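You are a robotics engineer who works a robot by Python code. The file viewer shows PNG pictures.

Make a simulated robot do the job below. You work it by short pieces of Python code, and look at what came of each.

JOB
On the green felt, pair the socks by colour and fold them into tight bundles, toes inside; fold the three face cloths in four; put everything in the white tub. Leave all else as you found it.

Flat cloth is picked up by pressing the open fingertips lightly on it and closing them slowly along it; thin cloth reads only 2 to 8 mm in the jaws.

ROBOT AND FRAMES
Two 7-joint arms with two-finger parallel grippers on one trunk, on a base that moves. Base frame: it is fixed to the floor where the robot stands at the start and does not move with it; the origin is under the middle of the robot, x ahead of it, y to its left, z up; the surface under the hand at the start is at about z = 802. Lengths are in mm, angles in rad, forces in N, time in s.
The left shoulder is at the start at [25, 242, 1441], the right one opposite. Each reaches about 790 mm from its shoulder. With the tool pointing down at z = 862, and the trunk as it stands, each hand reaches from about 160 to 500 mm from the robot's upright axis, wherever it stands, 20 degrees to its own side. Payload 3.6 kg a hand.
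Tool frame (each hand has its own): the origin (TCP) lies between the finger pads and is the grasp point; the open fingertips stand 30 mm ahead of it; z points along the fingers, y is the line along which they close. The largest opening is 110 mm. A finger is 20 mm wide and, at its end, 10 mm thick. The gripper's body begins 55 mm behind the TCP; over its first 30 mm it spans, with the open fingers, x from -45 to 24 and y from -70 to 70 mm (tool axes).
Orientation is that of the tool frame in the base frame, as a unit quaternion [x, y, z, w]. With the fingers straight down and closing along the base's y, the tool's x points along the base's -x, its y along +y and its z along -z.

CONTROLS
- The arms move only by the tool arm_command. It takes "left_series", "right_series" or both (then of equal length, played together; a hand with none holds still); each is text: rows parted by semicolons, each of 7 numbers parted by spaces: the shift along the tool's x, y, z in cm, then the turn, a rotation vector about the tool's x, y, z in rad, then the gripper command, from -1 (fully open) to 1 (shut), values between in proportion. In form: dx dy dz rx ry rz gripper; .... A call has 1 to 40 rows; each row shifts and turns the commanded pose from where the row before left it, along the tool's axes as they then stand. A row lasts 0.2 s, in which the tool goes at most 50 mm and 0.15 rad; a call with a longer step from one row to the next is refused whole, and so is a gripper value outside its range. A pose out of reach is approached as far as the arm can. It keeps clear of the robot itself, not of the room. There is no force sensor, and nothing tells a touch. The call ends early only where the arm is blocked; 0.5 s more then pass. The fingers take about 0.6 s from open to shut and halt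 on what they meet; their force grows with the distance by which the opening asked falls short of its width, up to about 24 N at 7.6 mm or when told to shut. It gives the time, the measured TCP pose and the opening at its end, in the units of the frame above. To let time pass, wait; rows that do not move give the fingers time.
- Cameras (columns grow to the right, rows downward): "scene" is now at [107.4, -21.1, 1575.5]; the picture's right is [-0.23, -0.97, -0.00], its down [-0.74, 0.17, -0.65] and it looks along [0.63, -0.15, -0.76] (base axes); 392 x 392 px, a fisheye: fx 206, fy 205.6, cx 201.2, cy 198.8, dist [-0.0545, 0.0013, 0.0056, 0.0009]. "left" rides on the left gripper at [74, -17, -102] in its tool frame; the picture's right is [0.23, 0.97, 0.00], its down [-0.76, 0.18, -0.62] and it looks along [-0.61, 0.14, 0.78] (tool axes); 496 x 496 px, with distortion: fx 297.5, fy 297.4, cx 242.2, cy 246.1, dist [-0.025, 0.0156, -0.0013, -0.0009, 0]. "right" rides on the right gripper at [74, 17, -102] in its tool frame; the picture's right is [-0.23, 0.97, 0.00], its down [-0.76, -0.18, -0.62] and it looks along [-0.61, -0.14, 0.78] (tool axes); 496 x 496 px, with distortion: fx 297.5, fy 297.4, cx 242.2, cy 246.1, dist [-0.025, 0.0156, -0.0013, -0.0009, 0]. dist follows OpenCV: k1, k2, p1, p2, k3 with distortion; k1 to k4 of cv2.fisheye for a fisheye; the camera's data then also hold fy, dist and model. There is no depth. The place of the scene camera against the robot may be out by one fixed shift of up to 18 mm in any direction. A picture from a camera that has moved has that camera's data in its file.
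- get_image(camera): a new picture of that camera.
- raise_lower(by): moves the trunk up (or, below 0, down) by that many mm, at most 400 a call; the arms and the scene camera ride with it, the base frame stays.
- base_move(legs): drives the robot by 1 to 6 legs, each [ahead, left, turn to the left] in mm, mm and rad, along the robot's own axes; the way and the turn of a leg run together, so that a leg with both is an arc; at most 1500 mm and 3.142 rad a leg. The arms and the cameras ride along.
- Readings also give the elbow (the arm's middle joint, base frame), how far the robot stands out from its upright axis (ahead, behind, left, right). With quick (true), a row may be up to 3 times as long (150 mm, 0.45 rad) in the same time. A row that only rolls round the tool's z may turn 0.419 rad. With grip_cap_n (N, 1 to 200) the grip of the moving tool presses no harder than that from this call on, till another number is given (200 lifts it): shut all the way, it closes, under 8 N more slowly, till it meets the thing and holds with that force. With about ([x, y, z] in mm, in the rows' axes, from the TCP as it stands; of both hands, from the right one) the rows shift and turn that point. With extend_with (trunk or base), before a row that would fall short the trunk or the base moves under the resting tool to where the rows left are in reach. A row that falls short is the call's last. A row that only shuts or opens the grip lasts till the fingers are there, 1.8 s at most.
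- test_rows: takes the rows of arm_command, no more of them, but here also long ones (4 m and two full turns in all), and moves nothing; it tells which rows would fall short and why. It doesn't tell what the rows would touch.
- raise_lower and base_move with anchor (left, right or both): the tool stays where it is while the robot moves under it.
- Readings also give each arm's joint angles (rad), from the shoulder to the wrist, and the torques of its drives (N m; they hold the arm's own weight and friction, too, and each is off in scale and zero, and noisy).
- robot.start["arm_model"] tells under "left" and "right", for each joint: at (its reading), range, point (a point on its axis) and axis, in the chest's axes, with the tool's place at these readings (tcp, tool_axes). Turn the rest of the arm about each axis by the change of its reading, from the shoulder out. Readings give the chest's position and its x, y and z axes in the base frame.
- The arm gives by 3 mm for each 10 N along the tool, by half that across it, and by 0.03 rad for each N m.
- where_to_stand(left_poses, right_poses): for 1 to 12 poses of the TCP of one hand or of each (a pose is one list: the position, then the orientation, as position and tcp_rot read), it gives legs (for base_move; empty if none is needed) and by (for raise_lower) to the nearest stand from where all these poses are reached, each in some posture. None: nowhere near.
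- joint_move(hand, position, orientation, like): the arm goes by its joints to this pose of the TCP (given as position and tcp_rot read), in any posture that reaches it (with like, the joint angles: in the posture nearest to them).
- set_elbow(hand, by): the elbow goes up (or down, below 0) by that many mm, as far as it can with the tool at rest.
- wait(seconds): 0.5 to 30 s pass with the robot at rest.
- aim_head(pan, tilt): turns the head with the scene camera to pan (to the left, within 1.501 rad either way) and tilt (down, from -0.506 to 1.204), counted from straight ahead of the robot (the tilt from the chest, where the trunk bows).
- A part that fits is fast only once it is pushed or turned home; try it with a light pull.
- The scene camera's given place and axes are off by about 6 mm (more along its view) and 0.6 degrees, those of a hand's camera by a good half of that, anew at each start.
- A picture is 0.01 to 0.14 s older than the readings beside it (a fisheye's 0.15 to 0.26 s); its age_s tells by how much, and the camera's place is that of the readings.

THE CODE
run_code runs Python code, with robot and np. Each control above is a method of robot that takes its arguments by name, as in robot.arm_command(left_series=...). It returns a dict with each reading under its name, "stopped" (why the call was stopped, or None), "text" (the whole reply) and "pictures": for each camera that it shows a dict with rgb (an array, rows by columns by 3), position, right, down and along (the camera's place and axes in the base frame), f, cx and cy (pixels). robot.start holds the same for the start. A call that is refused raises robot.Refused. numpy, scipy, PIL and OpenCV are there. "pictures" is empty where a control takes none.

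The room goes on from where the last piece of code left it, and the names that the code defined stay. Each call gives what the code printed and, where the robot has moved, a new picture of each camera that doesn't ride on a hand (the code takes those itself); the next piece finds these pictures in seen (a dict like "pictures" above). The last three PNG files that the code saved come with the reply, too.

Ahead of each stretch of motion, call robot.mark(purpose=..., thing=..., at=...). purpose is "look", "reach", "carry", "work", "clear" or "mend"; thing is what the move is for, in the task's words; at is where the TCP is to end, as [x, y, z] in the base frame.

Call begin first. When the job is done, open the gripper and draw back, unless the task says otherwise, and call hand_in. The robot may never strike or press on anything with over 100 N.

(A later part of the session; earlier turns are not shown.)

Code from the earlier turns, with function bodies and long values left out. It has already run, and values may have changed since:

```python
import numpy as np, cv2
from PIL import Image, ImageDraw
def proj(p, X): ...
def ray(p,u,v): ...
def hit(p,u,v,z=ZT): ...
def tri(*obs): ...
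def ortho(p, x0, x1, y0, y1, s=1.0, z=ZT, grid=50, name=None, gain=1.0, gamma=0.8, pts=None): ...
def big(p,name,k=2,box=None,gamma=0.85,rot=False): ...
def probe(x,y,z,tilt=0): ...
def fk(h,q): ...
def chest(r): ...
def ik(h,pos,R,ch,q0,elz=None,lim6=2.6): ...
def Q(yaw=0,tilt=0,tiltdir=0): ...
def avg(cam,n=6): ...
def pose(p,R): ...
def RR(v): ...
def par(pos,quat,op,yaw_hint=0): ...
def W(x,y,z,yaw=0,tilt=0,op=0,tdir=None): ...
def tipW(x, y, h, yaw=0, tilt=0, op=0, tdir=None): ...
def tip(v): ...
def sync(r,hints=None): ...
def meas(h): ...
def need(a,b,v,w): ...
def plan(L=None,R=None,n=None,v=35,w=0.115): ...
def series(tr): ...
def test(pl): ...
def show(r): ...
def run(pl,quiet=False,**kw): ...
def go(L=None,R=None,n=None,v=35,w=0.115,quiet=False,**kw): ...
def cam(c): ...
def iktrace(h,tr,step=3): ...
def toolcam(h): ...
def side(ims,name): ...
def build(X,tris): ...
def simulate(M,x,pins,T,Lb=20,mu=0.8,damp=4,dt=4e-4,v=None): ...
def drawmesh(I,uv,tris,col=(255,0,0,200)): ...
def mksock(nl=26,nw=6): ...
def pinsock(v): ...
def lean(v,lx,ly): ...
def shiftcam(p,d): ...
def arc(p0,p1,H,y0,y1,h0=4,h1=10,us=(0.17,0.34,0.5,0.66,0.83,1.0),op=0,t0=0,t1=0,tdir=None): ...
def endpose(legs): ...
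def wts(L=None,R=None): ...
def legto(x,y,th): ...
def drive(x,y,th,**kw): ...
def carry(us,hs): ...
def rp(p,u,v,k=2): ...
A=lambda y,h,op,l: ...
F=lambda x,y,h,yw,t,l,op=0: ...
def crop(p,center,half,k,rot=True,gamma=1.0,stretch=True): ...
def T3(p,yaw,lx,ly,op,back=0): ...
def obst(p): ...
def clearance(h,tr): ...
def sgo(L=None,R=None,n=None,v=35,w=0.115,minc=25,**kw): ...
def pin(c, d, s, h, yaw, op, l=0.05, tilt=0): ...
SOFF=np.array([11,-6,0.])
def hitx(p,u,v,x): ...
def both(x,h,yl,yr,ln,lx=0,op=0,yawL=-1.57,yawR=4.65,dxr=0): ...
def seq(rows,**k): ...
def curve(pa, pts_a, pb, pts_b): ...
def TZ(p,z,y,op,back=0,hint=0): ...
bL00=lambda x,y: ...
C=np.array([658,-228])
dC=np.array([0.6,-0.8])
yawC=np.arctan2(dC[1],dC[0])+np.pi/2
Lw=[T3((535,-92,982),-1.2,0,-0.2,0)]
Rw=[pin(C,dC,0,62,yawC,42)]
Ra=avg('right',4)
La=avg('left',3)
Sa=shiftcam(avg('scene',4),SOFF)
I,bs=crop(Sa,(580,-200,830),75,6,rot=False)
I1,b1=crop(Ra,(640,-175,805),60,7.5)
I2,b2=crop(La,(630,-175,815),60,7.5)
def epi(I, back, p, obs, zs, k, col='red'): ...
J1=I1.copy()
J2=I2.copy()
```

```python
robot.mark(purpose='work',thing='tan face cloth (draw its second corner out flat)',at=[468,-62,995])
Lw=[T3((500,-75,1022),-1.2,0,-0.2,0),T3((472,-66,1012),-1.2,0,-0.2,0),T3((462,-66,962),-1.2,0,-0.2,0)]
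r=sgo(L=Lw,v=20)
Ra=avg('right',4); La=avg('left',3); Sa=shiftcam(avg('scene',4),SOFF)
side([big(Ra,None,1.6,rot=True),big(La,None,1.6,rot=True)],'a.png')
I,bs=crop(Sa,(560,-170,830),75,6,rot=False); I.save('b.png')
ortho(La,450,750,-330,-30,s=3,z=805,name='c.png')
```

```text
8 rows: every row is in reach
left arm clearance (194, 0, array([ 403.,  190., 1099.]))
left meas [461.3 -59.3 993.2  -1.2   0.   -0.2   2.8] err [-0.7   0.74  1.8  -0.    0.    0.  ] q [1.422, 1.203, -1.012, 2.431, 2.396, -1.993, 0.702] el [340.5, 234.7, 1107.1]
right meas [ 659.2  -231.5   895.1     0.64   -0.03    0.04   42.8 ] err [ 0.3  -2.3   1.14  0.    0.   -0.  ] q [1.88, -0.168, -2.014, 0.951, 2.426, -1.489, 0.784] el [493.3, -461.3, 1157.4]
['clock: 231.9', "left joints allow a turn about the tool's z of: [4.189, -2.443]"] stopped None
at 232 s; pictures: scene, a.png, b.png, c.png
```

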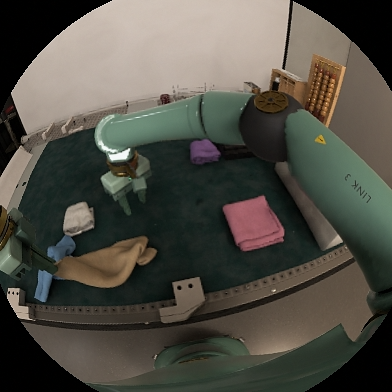

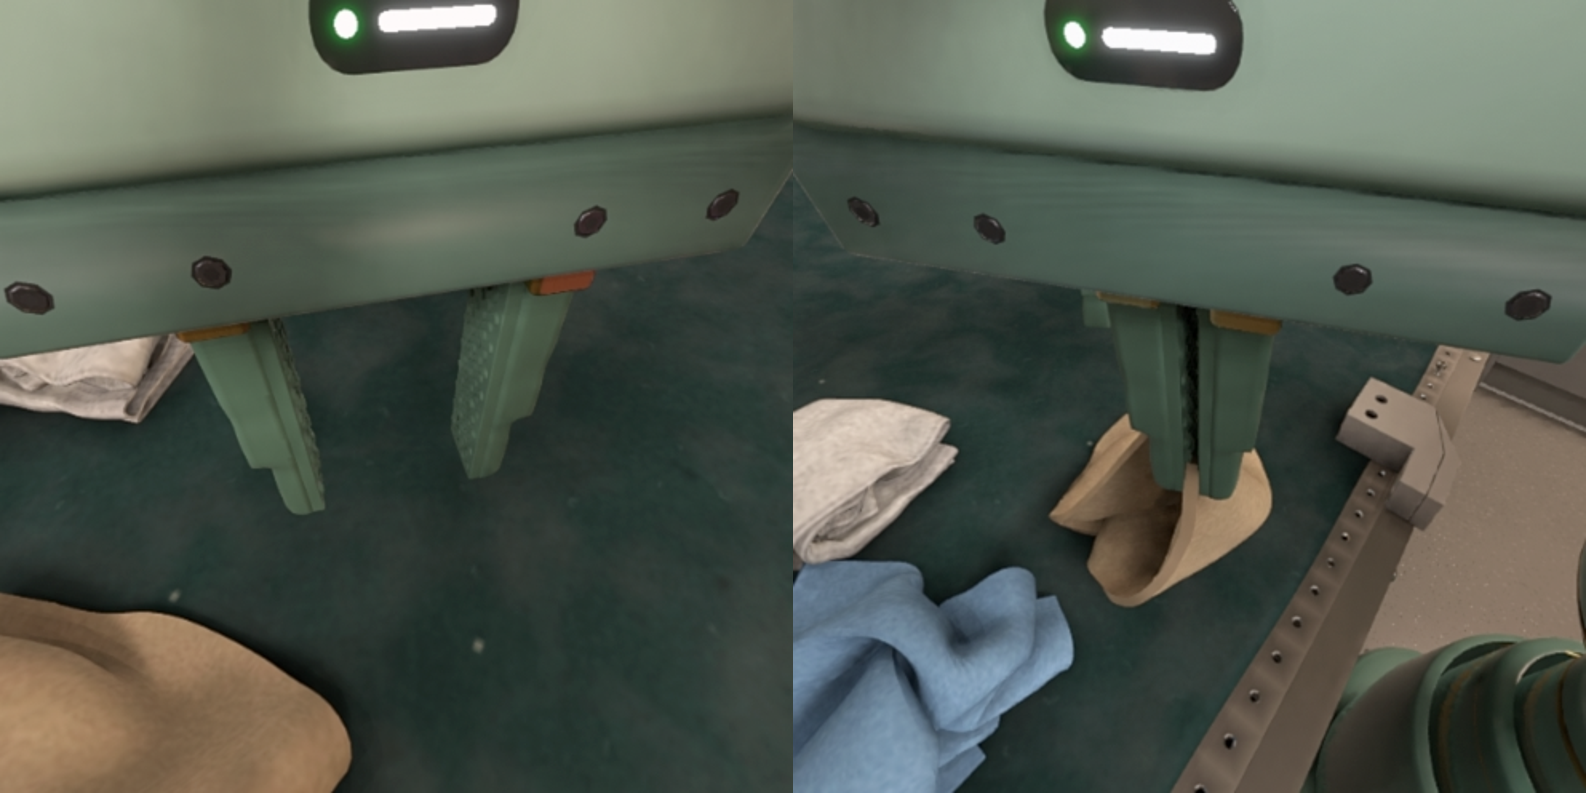

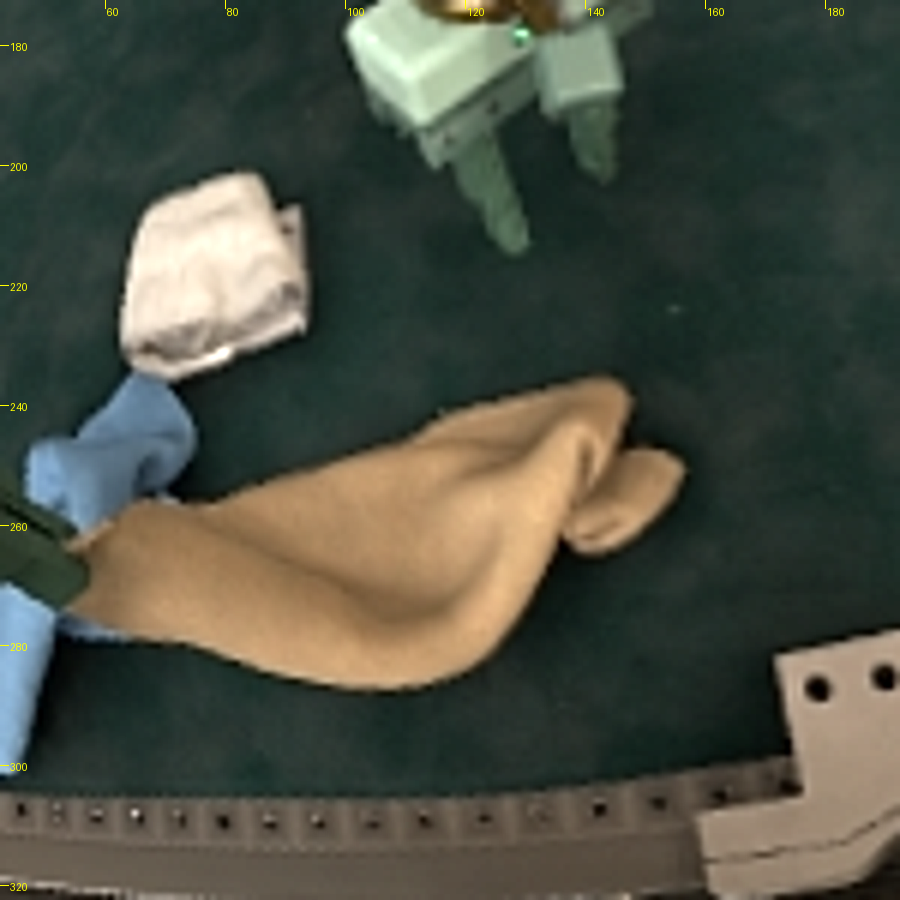

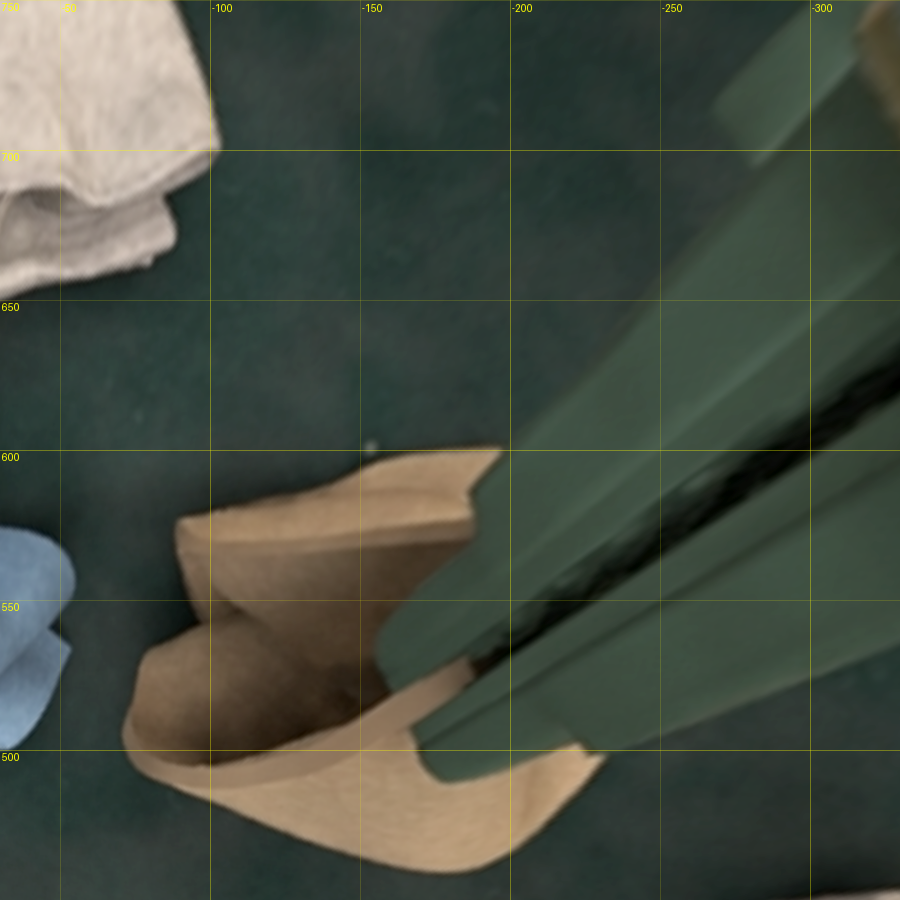

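```python
Lw=[T3((490,-85,1080),-0.9,0.15,-0.2,0),T3((560,-130,1180),-0.2,0.35,-0.2,0),T3((640,-180,1200),0.4,0.45,-0.15,0)]
rdy=T3((505,-305,935),0.6,0.85*np.cos(0.6),0.85*np.sin(0.6),36)
Rw=[T3((625,-295,895),0.62,0.2,0.15,40),T3((555,-320,925),0.6,0.5,0.35,36),rdy]
pl=plan(Lw,Rw,v=30); test(pl)
for h in pl: iktrace(h,pl[h],4); print(clearance(h,pl[h]))
```

```text
18 rows: right hand would fall short: row 17, 18 (row 17: joint 4 at its end (1 is at the shoulder); short by 5.0 mm and 0.017 rad; the last pose is in reach with the trunk moved by 50.0 mm; with extend_with the robot looks for a place from which the rows are in reach)
0 [462.   -60.04 991.4   -1.2 ] [ 1.42  1.2  -1.01  2.43  2.39 -1.99  0.7 ] err 0.0 el [ 342.  231. 1105.]
4 [ 479.64  -74.5  1089.79   -0.97] [ 1.81  1.1  -1.06  2.33  2.65 -2.14  1.09] err 0.0 el [ 372.  214. 1158.]
8 [ 508.91  -96.01 1161.59   -0.63] [ 2.07  0.96 -1.15  2.17  2.7  -2.18  1.47] err 0.0 el [ 394.  189. 1209.]
12 [ 549.78 -124.16 1207.6    -0.2 ] [ 2.22  0.82 -1.25  1.98  2.6  -2.13  1.82] err 0.0 el [ 411.  158. 1247.]
16 [ 598.81 -157.09 1224.01    0.2 ] [ 2.27  0.67 -1.35  1.8   2.45 -2.06  2.12] err 0.0 el [ 431.  120. 1269.]
18 [ 627.   -175.67 1226.69    0.4 ] [ 2.28  0.59 -1.4   1.69  2.38 -2.02  2.26] err 0.0 el [ 442.   95. 1277.]
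(200, 0, array([ 342.,  231., 1105.]))
0 [ 658.9  -229.2   893.96    0.64] [ 1.87 -0.18 -2.01  0.94  2.43 -1.49  0.78] err 0.0 el [ 493. -457. 1158.]
4 [ 628.04 -290.67  919.11    0.62] [ 2.06  0.15 -2.06  1.58  2.08 -1.15  1.01] err 0.0 el [ 490. -559. 1216.]
8 [ 586.62 -318.12  937.6     0.61] [ 2.17  0.33 -2.1   1.99  1.65 -0.99  1.37] err 0.0 el [ 471. -614. 1243.]
12 [ 540.91 -329.86  949.58    0.6 ] [ 2.15  0.46 -2.07  2.3   1.23 -1.09  1.79] err 0.0 el [ 461. -652. 1233.]
16 [ 503.31 -325.28  954.06    0.6 ] [ 1.59  0.57 -1.62  2.48  1.12 -1.66  1.85] err 2.7 el [ 458. -682. 1089.]
18 [ 486.4  -317.73  954.8     0.6 ] [ 0.48  0.04 -0.74  2.48  0.98 -2.37  1.14] err 17.9 el [ 299. -526.  844.]
(-13, 18, array([ 316., -498.,  892.]))
at 232 s; pictures: scene
```

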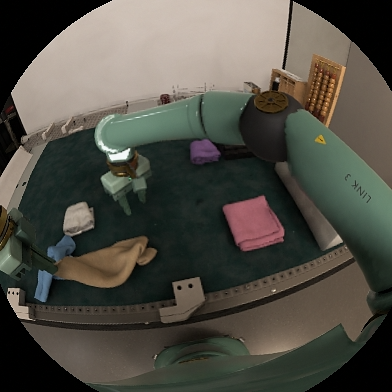

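```python
Lw=[T3((495,-85,1080),-0.9,0.15,-0.2,0),T3((580,-130,1180),-0.2,0.35,-0.2,0),T3((690,-185,1200),0.4,0.45,-0.15,0)]
rdy=T3((560,-300,935),0.6,0.78*np.cos(0.6),0.78*np.sin(0.6),36)
Rw=[T3((635,-290,895),0.62,0.18,0.14,40),T3((590,-315,925),0.6,0.45,0.3,36),rdy]
pl=plan(Lw,Rw,v=32); t=test(pl)
for h in pl: iktrace(h,pl[h],6); print(clearance(h,pl[h]))
if 'every row' in t:
    robot.mark(purpose='work',thing='tan face cloth (let it hang so a second corner comes free)',at=[677,-181,1227])
    r=run(pl)
    Ra=avg('right',3); La=avg('left',3); Sa=shiftcam(avg('scene',4),SOFF)
    side([big(Ra,None,1.6,rot=True),big(La,None,1.6,rot=True)],'a.png')
    I,bs=crop(Sa,(680,-185,1010),100,4.8,rot=False); I.save('b.png')
```

```text
17 rows: every row is in reach
0 [462.   -60.04 991.4   -1.2 ] [ 1.42  1.2  -1.01  2.43  2.39 -1.99  0.7 ] err 0.0 el [ 342.  231. 1105.]
6 [ 509.32  -90.37 1146.59   -0.72] [ 2.01  0.98 -1.13  2.18  2.68 -2.18  1.36] err 0.0 el [ 393.  193. 1197.]
12 [ 584.5  -132.19 1212.56   -0.1 ] [ 2.2   0.76 -1.27  1.87  2.52 -2.12  1.84] err 0.0 el [ 425.  142. 1249.]
17 [ 677.   -180.67 1226.69    0.4 ] [ 2.22  0.5  -1.38  1.48  2.3  -2.02  2.12] err 0.0 el [ 461.   69. 1268.]
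(200, 0, array([ 342.,  231., 1105.]))
0 [ 658.9  -229.2   893.96    0.64] [ 1.87 -0.18 -2.01  0.94  2.43 -1.49  0.78] err 0.0 el [ 493. -457. 1158.]
6 [ 614.34 -307.19  934.18    0.61] [ 2.13  0.25 -2.08  1.79  1.86 -1.03  1.17] err 0.0 el [ 480. -591. 1235.]
12 [ 570.77 -323.37  952.16    0.6 ] [ 2.16  0.42 -2.08  2.17  1.32 -1.03  1.65] err 0.0 el [ 464. -640. 1239.]
17 [ 542.59 -311.91  956.33    0.6 ] [ 2.06  0.45 -2.04  2.35  0.99 -1.22  1.98] err 0.0 el [ 469. -649. 1211.]
(179, 0, array([ 665., -237., 1084.]))
left meas [ 676.8  -180.6  1228.1     0.39    0.45   -0.15    2.8 ] err [-0.2   0.07  1.41 -0.01  0.   -0.  ] q [2.213, 0.492, -1.365, 1.477, 2.3, -2.035, 2.122] el [461.8, 66.6, 1266.7]
right meas [ 543.3  -312.    955.9     0.6     0.64    0.44   36.1 ] err [ 0.71 -0.09 -0.43  0.   -0.    0.  ] q [2.124, 0.421, -2.093, 2.353, 0.965, -1.161, 2.026] el [468.5, -640.9, 1224.8]
['clock: 236.2', "left joints allow a turn about the tool's z of: [5.585, -1.571]", "right joints allow a turn about the tool's z of: [2.094, -5.76]"] stopped None
at 237 s; pictures: scene, a.png, b.png
```

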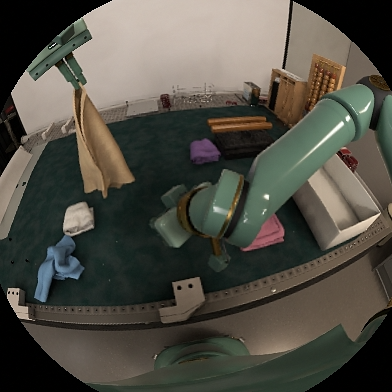

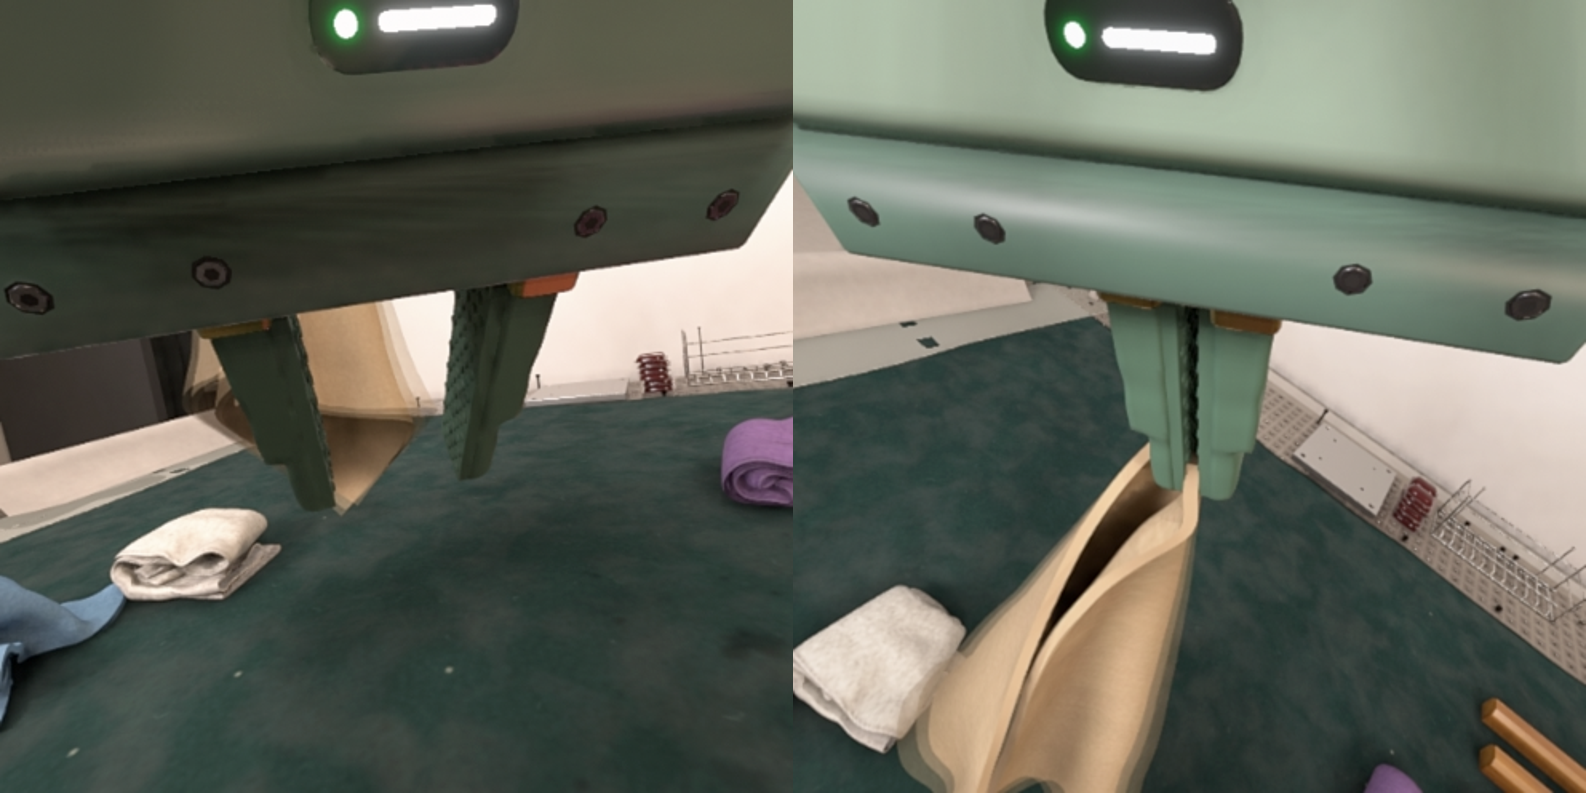

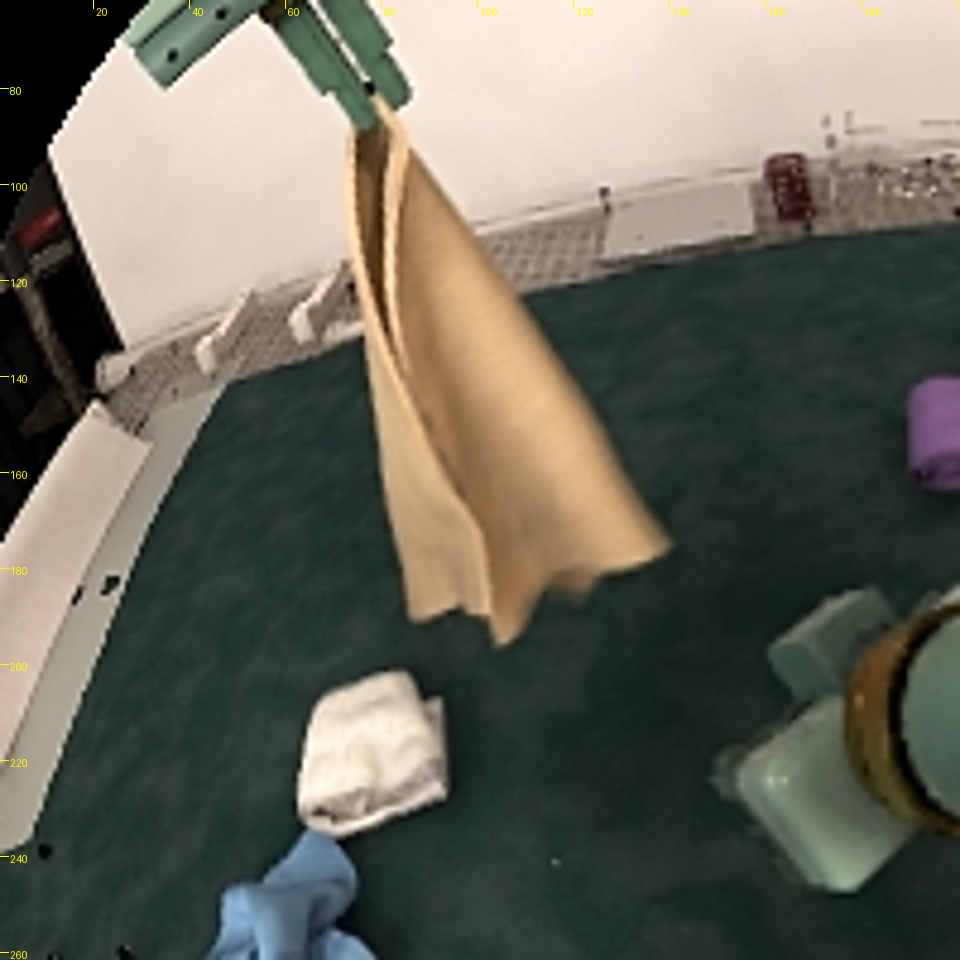

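```python
Ra=avg('right',3); La=avg('left',3); Sa=shiftcam(avg('scene',5),SOFF)
I1,b1=crop(Ra,(660,-175,915),80,5.5); I2,b2=crop(La,(660,-185,1010),120,3.7)
side([I1,I2],'a.png')
I,bs=crop(Sa,(660,-185,960),50,9.6,rot=False); I.save('b.png')
print(Ra['position'],La['position'],Sa['position'])
```

```text
[ 430.1 -368.3  977.7] [ 576.6 -212.4 1297. ] [ 307.1 -318.3 1270.6]
at 242 s; pictures: a.png, b.png
```

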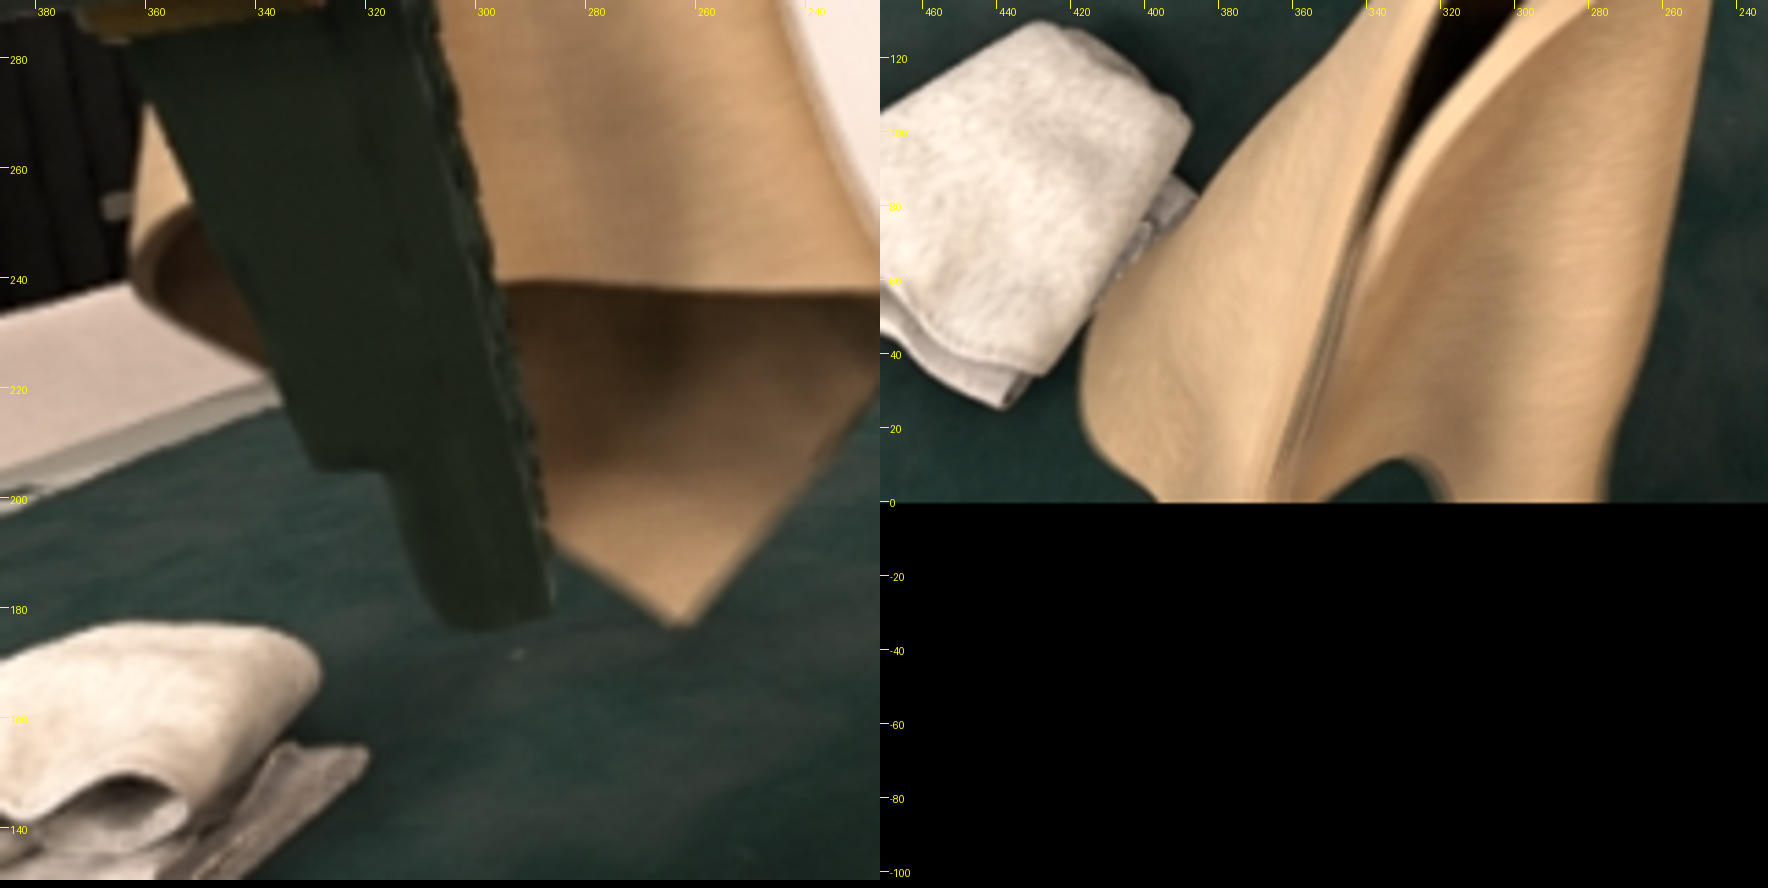

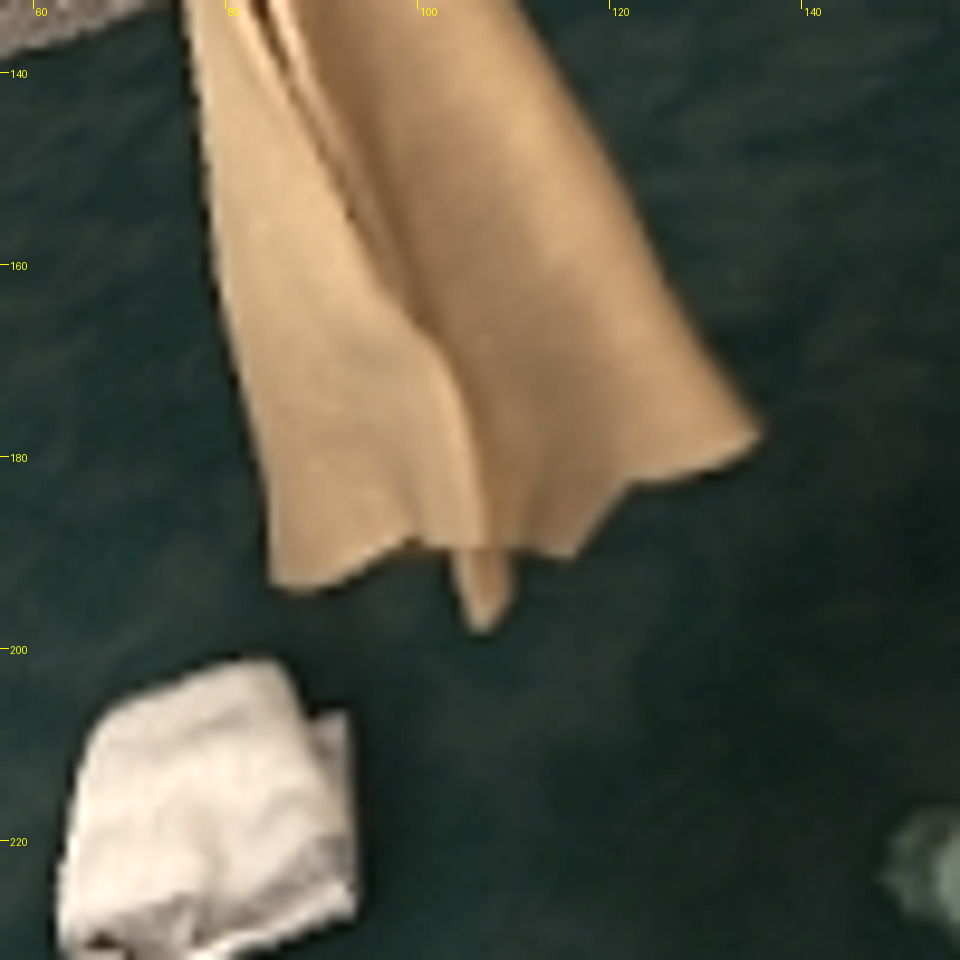

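```python
fr=[cam('scene') for i in range(6)]
ims=[crop(shiftcam(f,SOFF),(660,-185,950),36,4.1,rot=False)[0] for f in fr]
side(ims,'b.png')
fr=[cam('right') for i in range(4)]
ims=[crop(f,(660,-175,915),75,3)[0] for f in fr]
side(ims,'a.png')
print('D',tri(b1(680,625),bs(570,557)))
for q in [(482,632),(485,548),(760,435),(275,585)]:
    print(q,[ (z,hit(*bs(*q),z)[:2].round(), round(np.linalg.norm(hit(*bs(*q),z)-np.array([690,-185,1200]))), proj(Ra,hit(*bs(*q),z))[0].round()) for z in (900,920,940,960,980)])
```

```text
D (array([ 751.54, -164.64,  842.11]), [3.146556180440201, 3.146556180440126])
(482, 632) [(900, array([ 673., -161.]), 301, array([308., 201.])), (920, array([ 653., -170.]), 283, array([317., 214.])), (940, array([ 634., -178.]), 266, array([328., 229.])), (960, array([ 614., -187.]), 252, array([341., 248.])), (980, array([ 594., -195.]), 240, array([357., 270.]))]
(485, 548) [(900, array([ 705., -160.]), 301, array([292., 210.])), (920, array([ 684., -169.]), 281, array([300., 222.])), (940, array([ 662., -177.]), 262, array([310., 236.])), (960, array([ 641., -186.]), 245, array([321., 253.])), (980, array([ 619., -194.]), 231, array([335., 274.]))]
(760, 435) [(900, array([ 727., -243.]), 308, array([219., 218.])), (920, array([ 705., -247.]), 287, array([226., 231.])), (940, array([ 682., -252.]), 268, array([234., 247.])), (960, array([ 659., -256.]), 252, array([244., 265.])), (980, array([ 637., -260.]), 238, array([256., 287.]))]
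(275, 585) [(900, array([710., -90.]), 315, array([334., 209.])), (920, array([ 688., -102.]), 292, array([342., 220.])), (940, array([ 666., -115.]), 270, array([352., 233.])), (960, array([ 645., -127.]), 251, array([363., 248.])), (980, array([ 623., -139.]), 234, array([377., 266.]))]
at 246 s; pictures: b.png, a.png
```

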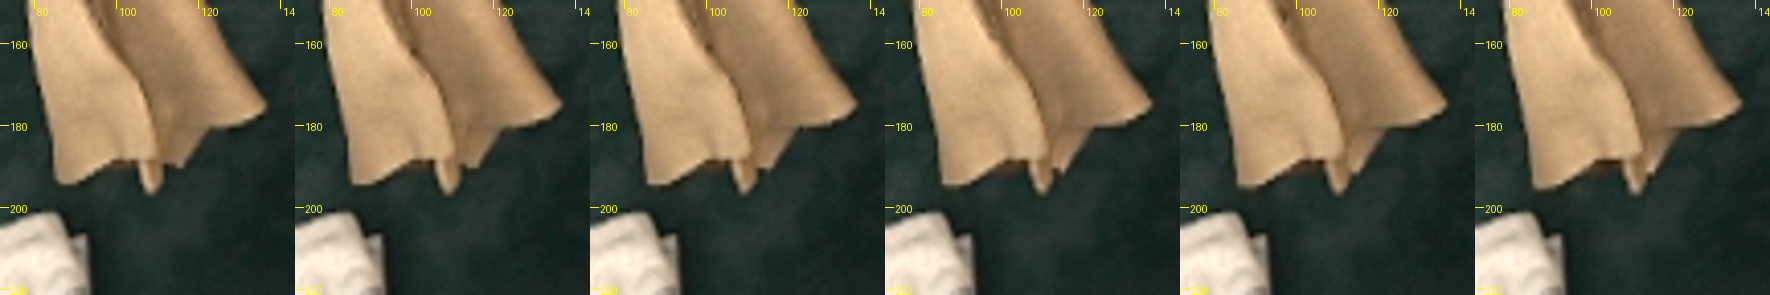

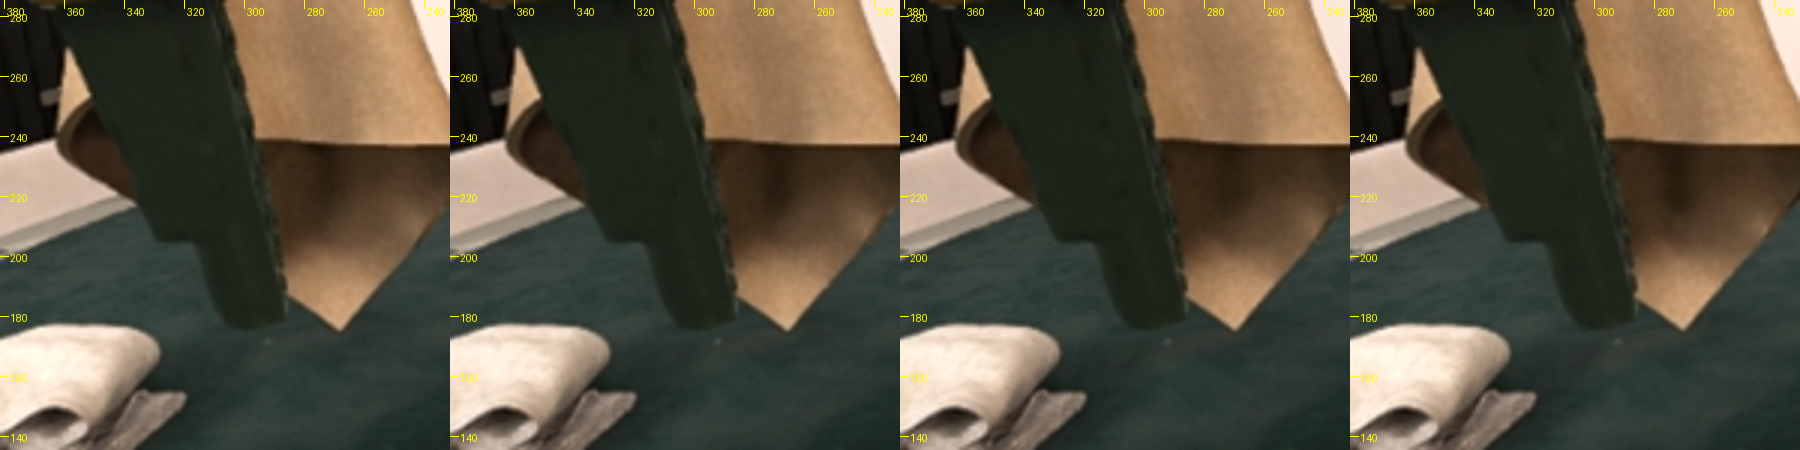

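```python
La=avg('left',2)
for q in [(1320,500),(1360,475),(1400,458),(1430,475),(1450,500)]:
    print(q,hit(*b2(q[0]-880,q[1]),938))
for q in [(482,632),(515,590),(520,550),(560,500),(630,485),(760,435)]:
    print(q,hit(*bs(*q),940))
def fw(p,yaw,t,op,back=0): return T3(p,yaw,t*np.cos(yaw),t*np.sin(yaw),op,back)
pre=fw((590,-190,958),0.22,1.25,30)
pl=plan(None,[fw((575,-245,950),0.4,1.0,32),pre,fw((648,-177,948),0.22,1.25,30)],v=30); test(pl); iktrace('right',pl['right'],2); print(clearance('right',pl['right']))
```

```text
(1320, 500) [ 673.69 -187.23  938.  ]
(1360, 475) [ 683.3  -191.06  938.  ]
(1400, 458) [ 692.23 -196.34  938.  ]
(1430, 475) [ 694.65 -205.04  938.  ]
(1450, 500) [ 694.24 -212.85  938.  ]
(482, 632) [ 633.54 -178.27  940.  ]
(515, 590) [ 645.24 -186.54  940.  ]
(520, 550) [ 658.78 -187.16  940.  ]
(560, 500) [ 673.7  -197.44  940.  ]
(630, 485) [ 673.6  -216.64  940.  ]
(760, 435) [ 681.95 -251.51  940.  ]
11 rows: every row is in reach
0 [ 542.59 -311.91  956.33    0.6 ] [ 2.12  0.42 -2.09  2.35  0.96 -1.17  2.03] err 0.0 el [ 469. -640. 1227.]
2 [ 547.01 -283.56  962.77    0.5 ] [ 2.07  0.29 -2.05  2.32  0.95 -1.4   2.29] err 0.0 el [ 484. -601. 1217.]
4 [ 551.75 -254.83  966.21    0.4 ] [ 2.02  0.14 -2.03  2.26  0.97 -1.64  2.51] err 0.0 el [ 494. -557. 1204.]
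6 [ 555.81 -221.55  967.11    0.29] [ 1.95 -0.04 -2.03  2.14  1.04 -1.95  2.76] err 0.0 el [ 498. -501. 1182.]
8 [ 562.22 -196.21  967.46    0.22] [ 1.9  -0.15 -2.03  2.01  1.07 -2.1   2.86] err 0.0 el [ 495. -466. 1165.]
10 [ 594.47 -185.13  962.23    0.22] [ 1.9  -0.16 -2.05  1.89  0.98 -1.92  2.75] err 0.0 el [ 494. -464. 1166.]
11 [ 620.22 -183.21  957.46    0.22] [ 1.91 -0.15 -2.08  1.81  0.91 -1.8   2.68] err 0.0 el [ 495. -465. 1167.]
(112, 11, array([ 444., -223., 1017.]))
at 247 s; pictures: scene
```

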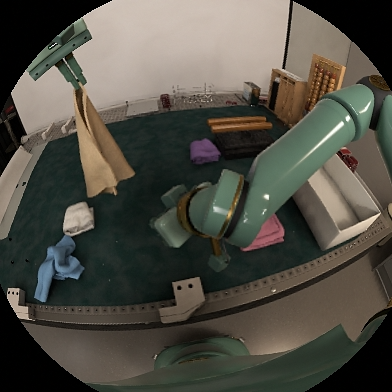

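```python
robot.mark(purpose='reach',thing='tan face cloth (second corner)',at=[620,-185,960])
pre=fw((592,-187,962),0.14,1.15,30)
r=sgo(R=[fw((572,-245,952),0.38,0.98,32),pre],v=30)
Rb=avg('right',3); La=avg('left',3); Sa=shiftcam(avg('scene',5),SOFF)
big(Rb,'a.png',2,rot=True)
I,bs=crop(Sa,(640,-185,960),50,9.6,rot=False); I.save('b.png')
```

```text
8 rows: every row is in reach
right arm clearance (147, 8, array([ 393., -215., 1052.]))
left meas [ 677.7  -181.8  1228.      0.4     0.45   -0.15    2.8 ] err [ 0.7  -1.13  1.31 -0.    0.    0.  ] q [2.211, 0.49, -1.37, 1.477, 2.299, -2.033, 2.129] el [463.3, 70.5, 1268.0]
right meas [ 565.1  -191.1   974.6     0.14    1.14    0.16   30.  ] err [ 0.22 -0.28  0.35  0.    0.   -0.  ] q [1.93, -0.178, -1.962, 1.948, 1.241, -2.073, 2.827] el [488.0, -455.4, 1178.0]
['clock: 248.9', "right joints allow a turn about the tool's z of: [1.571, -5.934]"] stopped None
at 249 s; pictures: scene, a.png, b.png
```

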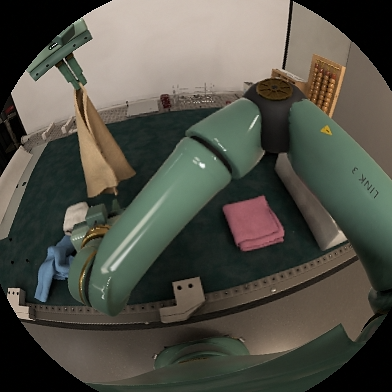

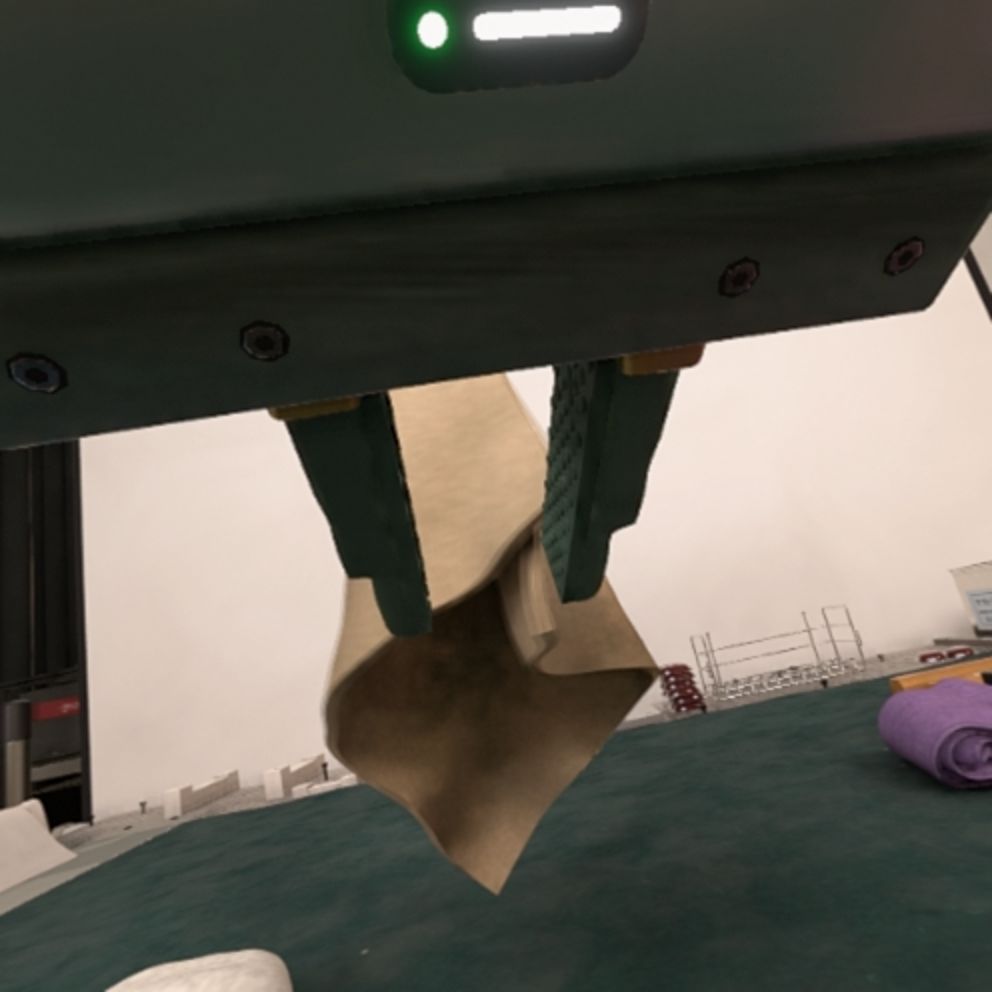

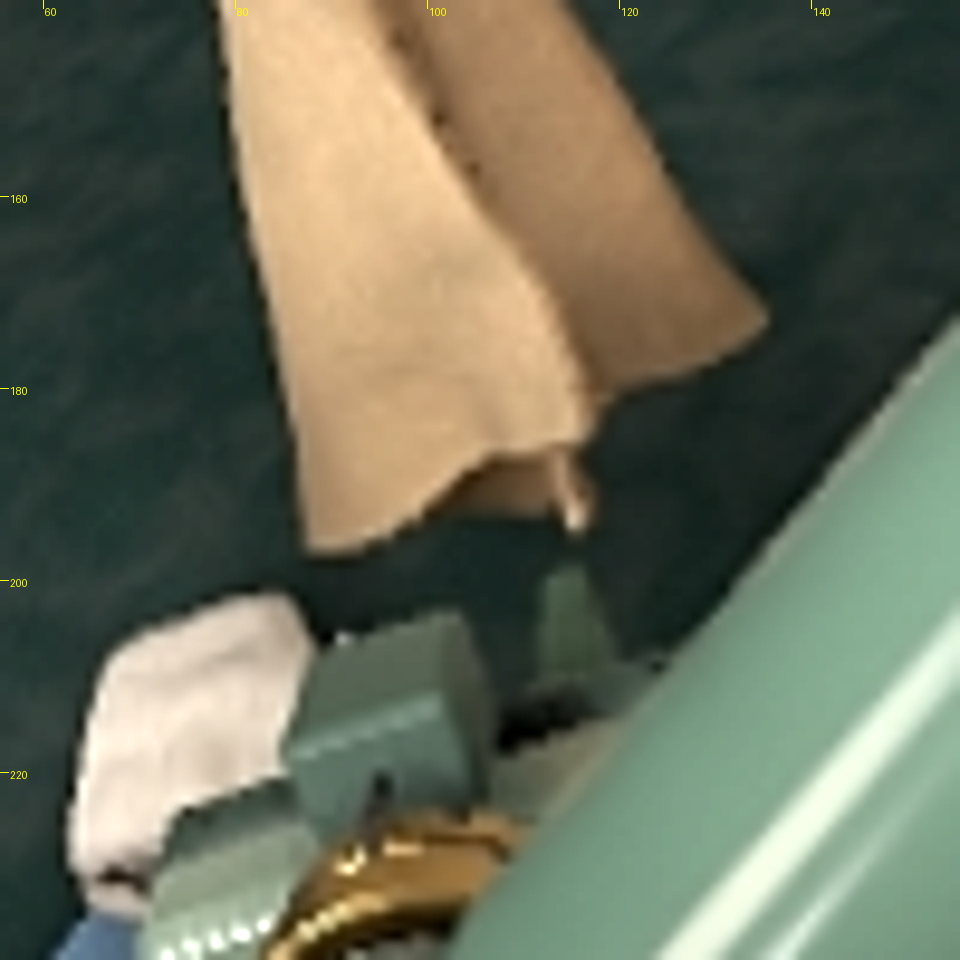

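```python
Rb=avg('right',3); La=avg('left',3); Sa=shiftcam(avg('scene',5),SOFF)
I1,b1=crop(Rb,(640,-190,950),60,7.5,gamma=0.7); I,bs=crop(Sa,(640,-190,955),30,15,rot=False)
side([I1,I],'a.png')
big(La,'b.png',2,rot=True)
```

```text
at 249 s; pictures: a.png, b.png
```

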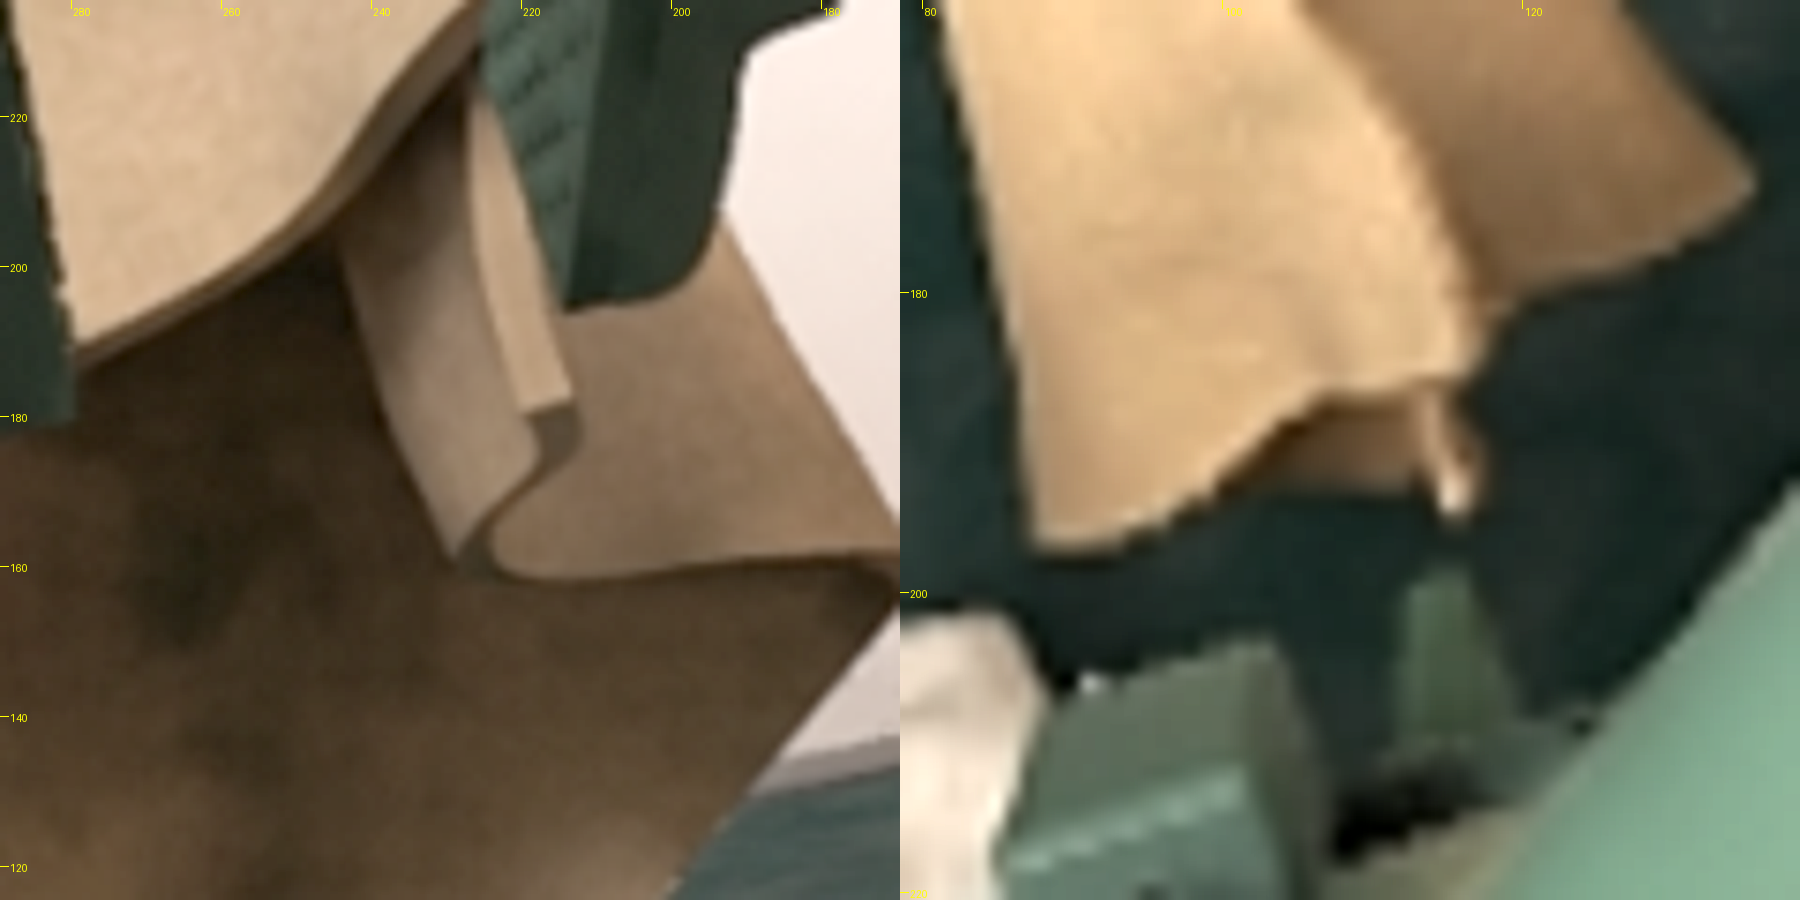

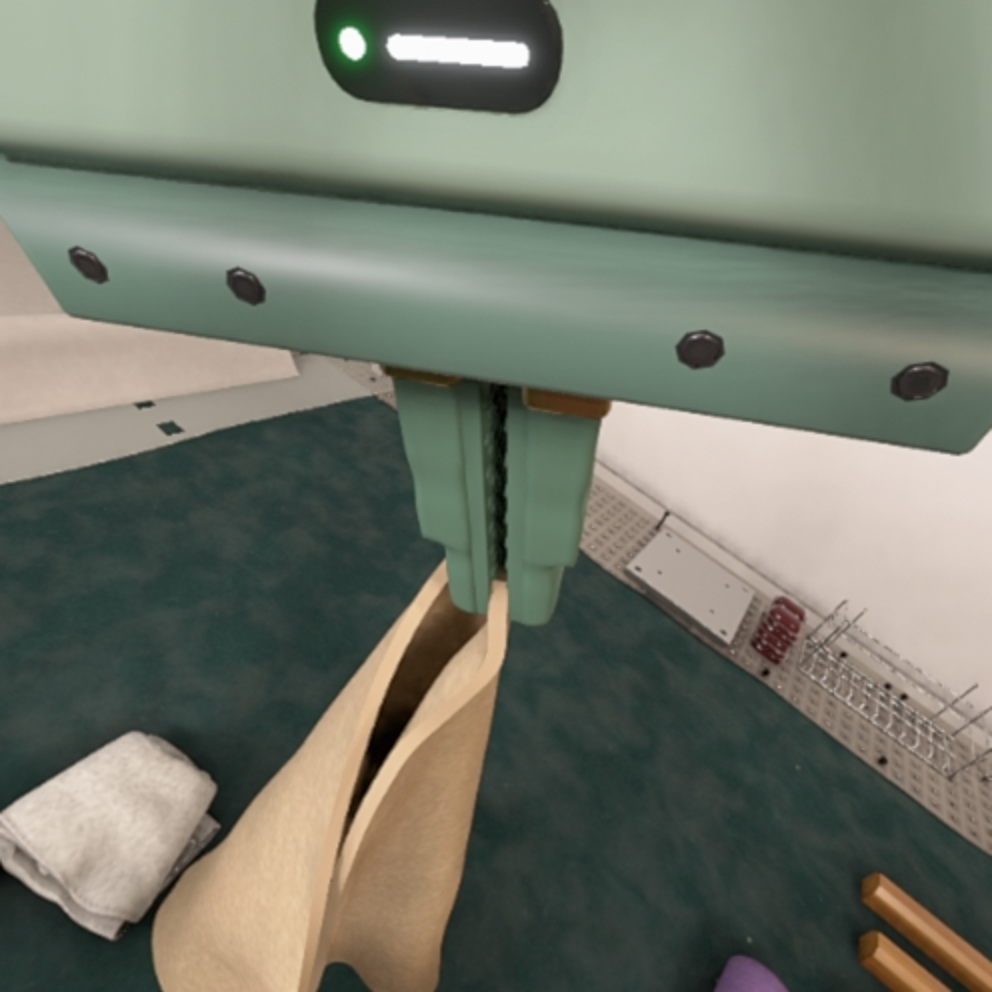

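```python
print('B',tri(b1(547,405),bs(552,515)))
print('B bend',tri(b1(470,565),bs(600,315)))
print('C',tri(b1(490,0),bs(570,378)), tri(b1(480,30),bs(560,378)))
print('C hem',tri(b1(310,215),bs(425,398)), tri(b1(80,350),bs(280,520)))
print('rightfold',tri(rp(Rb,657,672,2),bs(855,185)))
v=meas('right'); R_=RR(v)
for s in (15,20,25):
  for xx in (-8,0,8):
    P=tip(v)+R_.apply([xx,s,0]); P2=tip(v)+R_.apply([xx,-s,0])
    print(s,xx,P.round(),(proj(Sa,P)[0]).round(1),(proj(Sa,P2)[0]).round(1),(495.5-proj(Rb,P)[0])*2,(495.5-proj(Rb,P2)[0])*2)
print(bs(545,570)[1:],bs(552,515)[1:])
```

```text
B (array([ 629.73, -201.12,  950.48]), [2.058187772917261, 2.058187772917367])
B bend (array([ 691.34, -196.84,  934.8 ]), [7.350433513470525, 7.35043351347062])
C (array([ 625.64, -208.66,  982.13]), [7.265162514196359, 7.2651625141963985]) (array([ 627.86, -206.96,  980.35]), [6.798785834690113, 6.798785834690076])
C hem (array([ 639.06, -185.54,  970.66]), [2.828777866634354, 2.8287778666341956]) (array([ 627.09, -162.53,  963.38]), [0.13011731148534103, 0.13011731148537095])
rightfold (array([ 723.6 , -244.95,  922.97]), [2.8011595658042645, 2.8011595658042885])
15 -8 [ 593. -172.  970.] [ 98.7 204.1] [111.4 199.9] [442.91 575.35] [556.1  553.07]
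15 0 [ 590. -172.  962.] [100.1 207.4] [112.7 203.2] [448.11 602.53] [564.78 578.81]
15 8 [ 587. -173.  955.] [101.4 210.6] [113.9 206.5] [453.66 631.56] [574.02 606.24]
20 -8 [ 593. -167.  970.] [ 96.7 204.8] [113.6 199.1] [423.47 579.17] [574.39 549.47]
20 0 [ 589. -168.  962.] [ 98. 208.] [114.8 202.5] [428.05 606.6 ] [583.6  574.97]
20 8 [ 586. -168.  955.] [ 99.3 211.3] [116.  205.8] [432.94 635.9 ] [593.42 602.15]
25 -8 [ 592. -162.  970.] [ 94.6 205.4] [115.8 198.4] [403.87 583.02] [592.5 545.9]
25 0 [ 589. -163.  962.] [ 96.  208.7] [117.  201.8] [407.81 610.7 ] [602.25 571.17]
25 8 [ 586. -163.  955.] [ 97.3 212. ] [118.2 205.1] [412.04 640.28] [612.63 598.09]
(114.83333333333334, 198.5) (115.3, 194.83333333333334)
at 249 s; pictures: none, as the robot has not moved
```

```python
robot.mark(purpose='reach',thing='tan face cloth (second corner)',at=[618,-206,959])
Rw=[fw((612,-206,957),0.14,1.27,30),fw((644,-203,951),0.12,1.3,28),fw((648,-202.5,950.5),0.12,1.3,0)]
r=sgo(R=Rw,v=14,n=[3,3,2])
Rb=avg('right',2); La=avg('left',2); Sa=shiftcam(avg('scene',3),SOFF)
side([big(Rb,None,1.6,rot=True),big(La,None,1.6,rot=True)],'a.png')
I,bs=crop(Sa,(640,-185,960),50,9.6,rot=False); I.save('b.png')
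```

```text
8 rows: every row is in reach
right arm clearance (104, 8, array([ 438., -228., 1009.]))
left meas [ 677.6  -181.7  1228.1     0.4     0.45   -0.15    2.8 ] err [ 0.6  -1.03  1.41 -0.    0.    0.  ] q [2.211, 0.49, -1.37, 1.477, 2.299, -2.035, 2.129] el [463.3, 70.5, 1268.0]
right meas [ 619.2  -206.5   958.      0.12    1.29    0.16    0.1 ] err [-0.1  -0.54 -0.52  0.   -0.    0.  ] q [1.705, -0.058, -1.943, 1.834, 0.86, -2.058, 2.649] el [499.5, -492.5, 1112.3]
['clock: 251.4', "right joints allow a turn about the tool's z of: [1.745, -5.934]"] stopped None
at 252 s; pictures: scene, a.png, b.png
```

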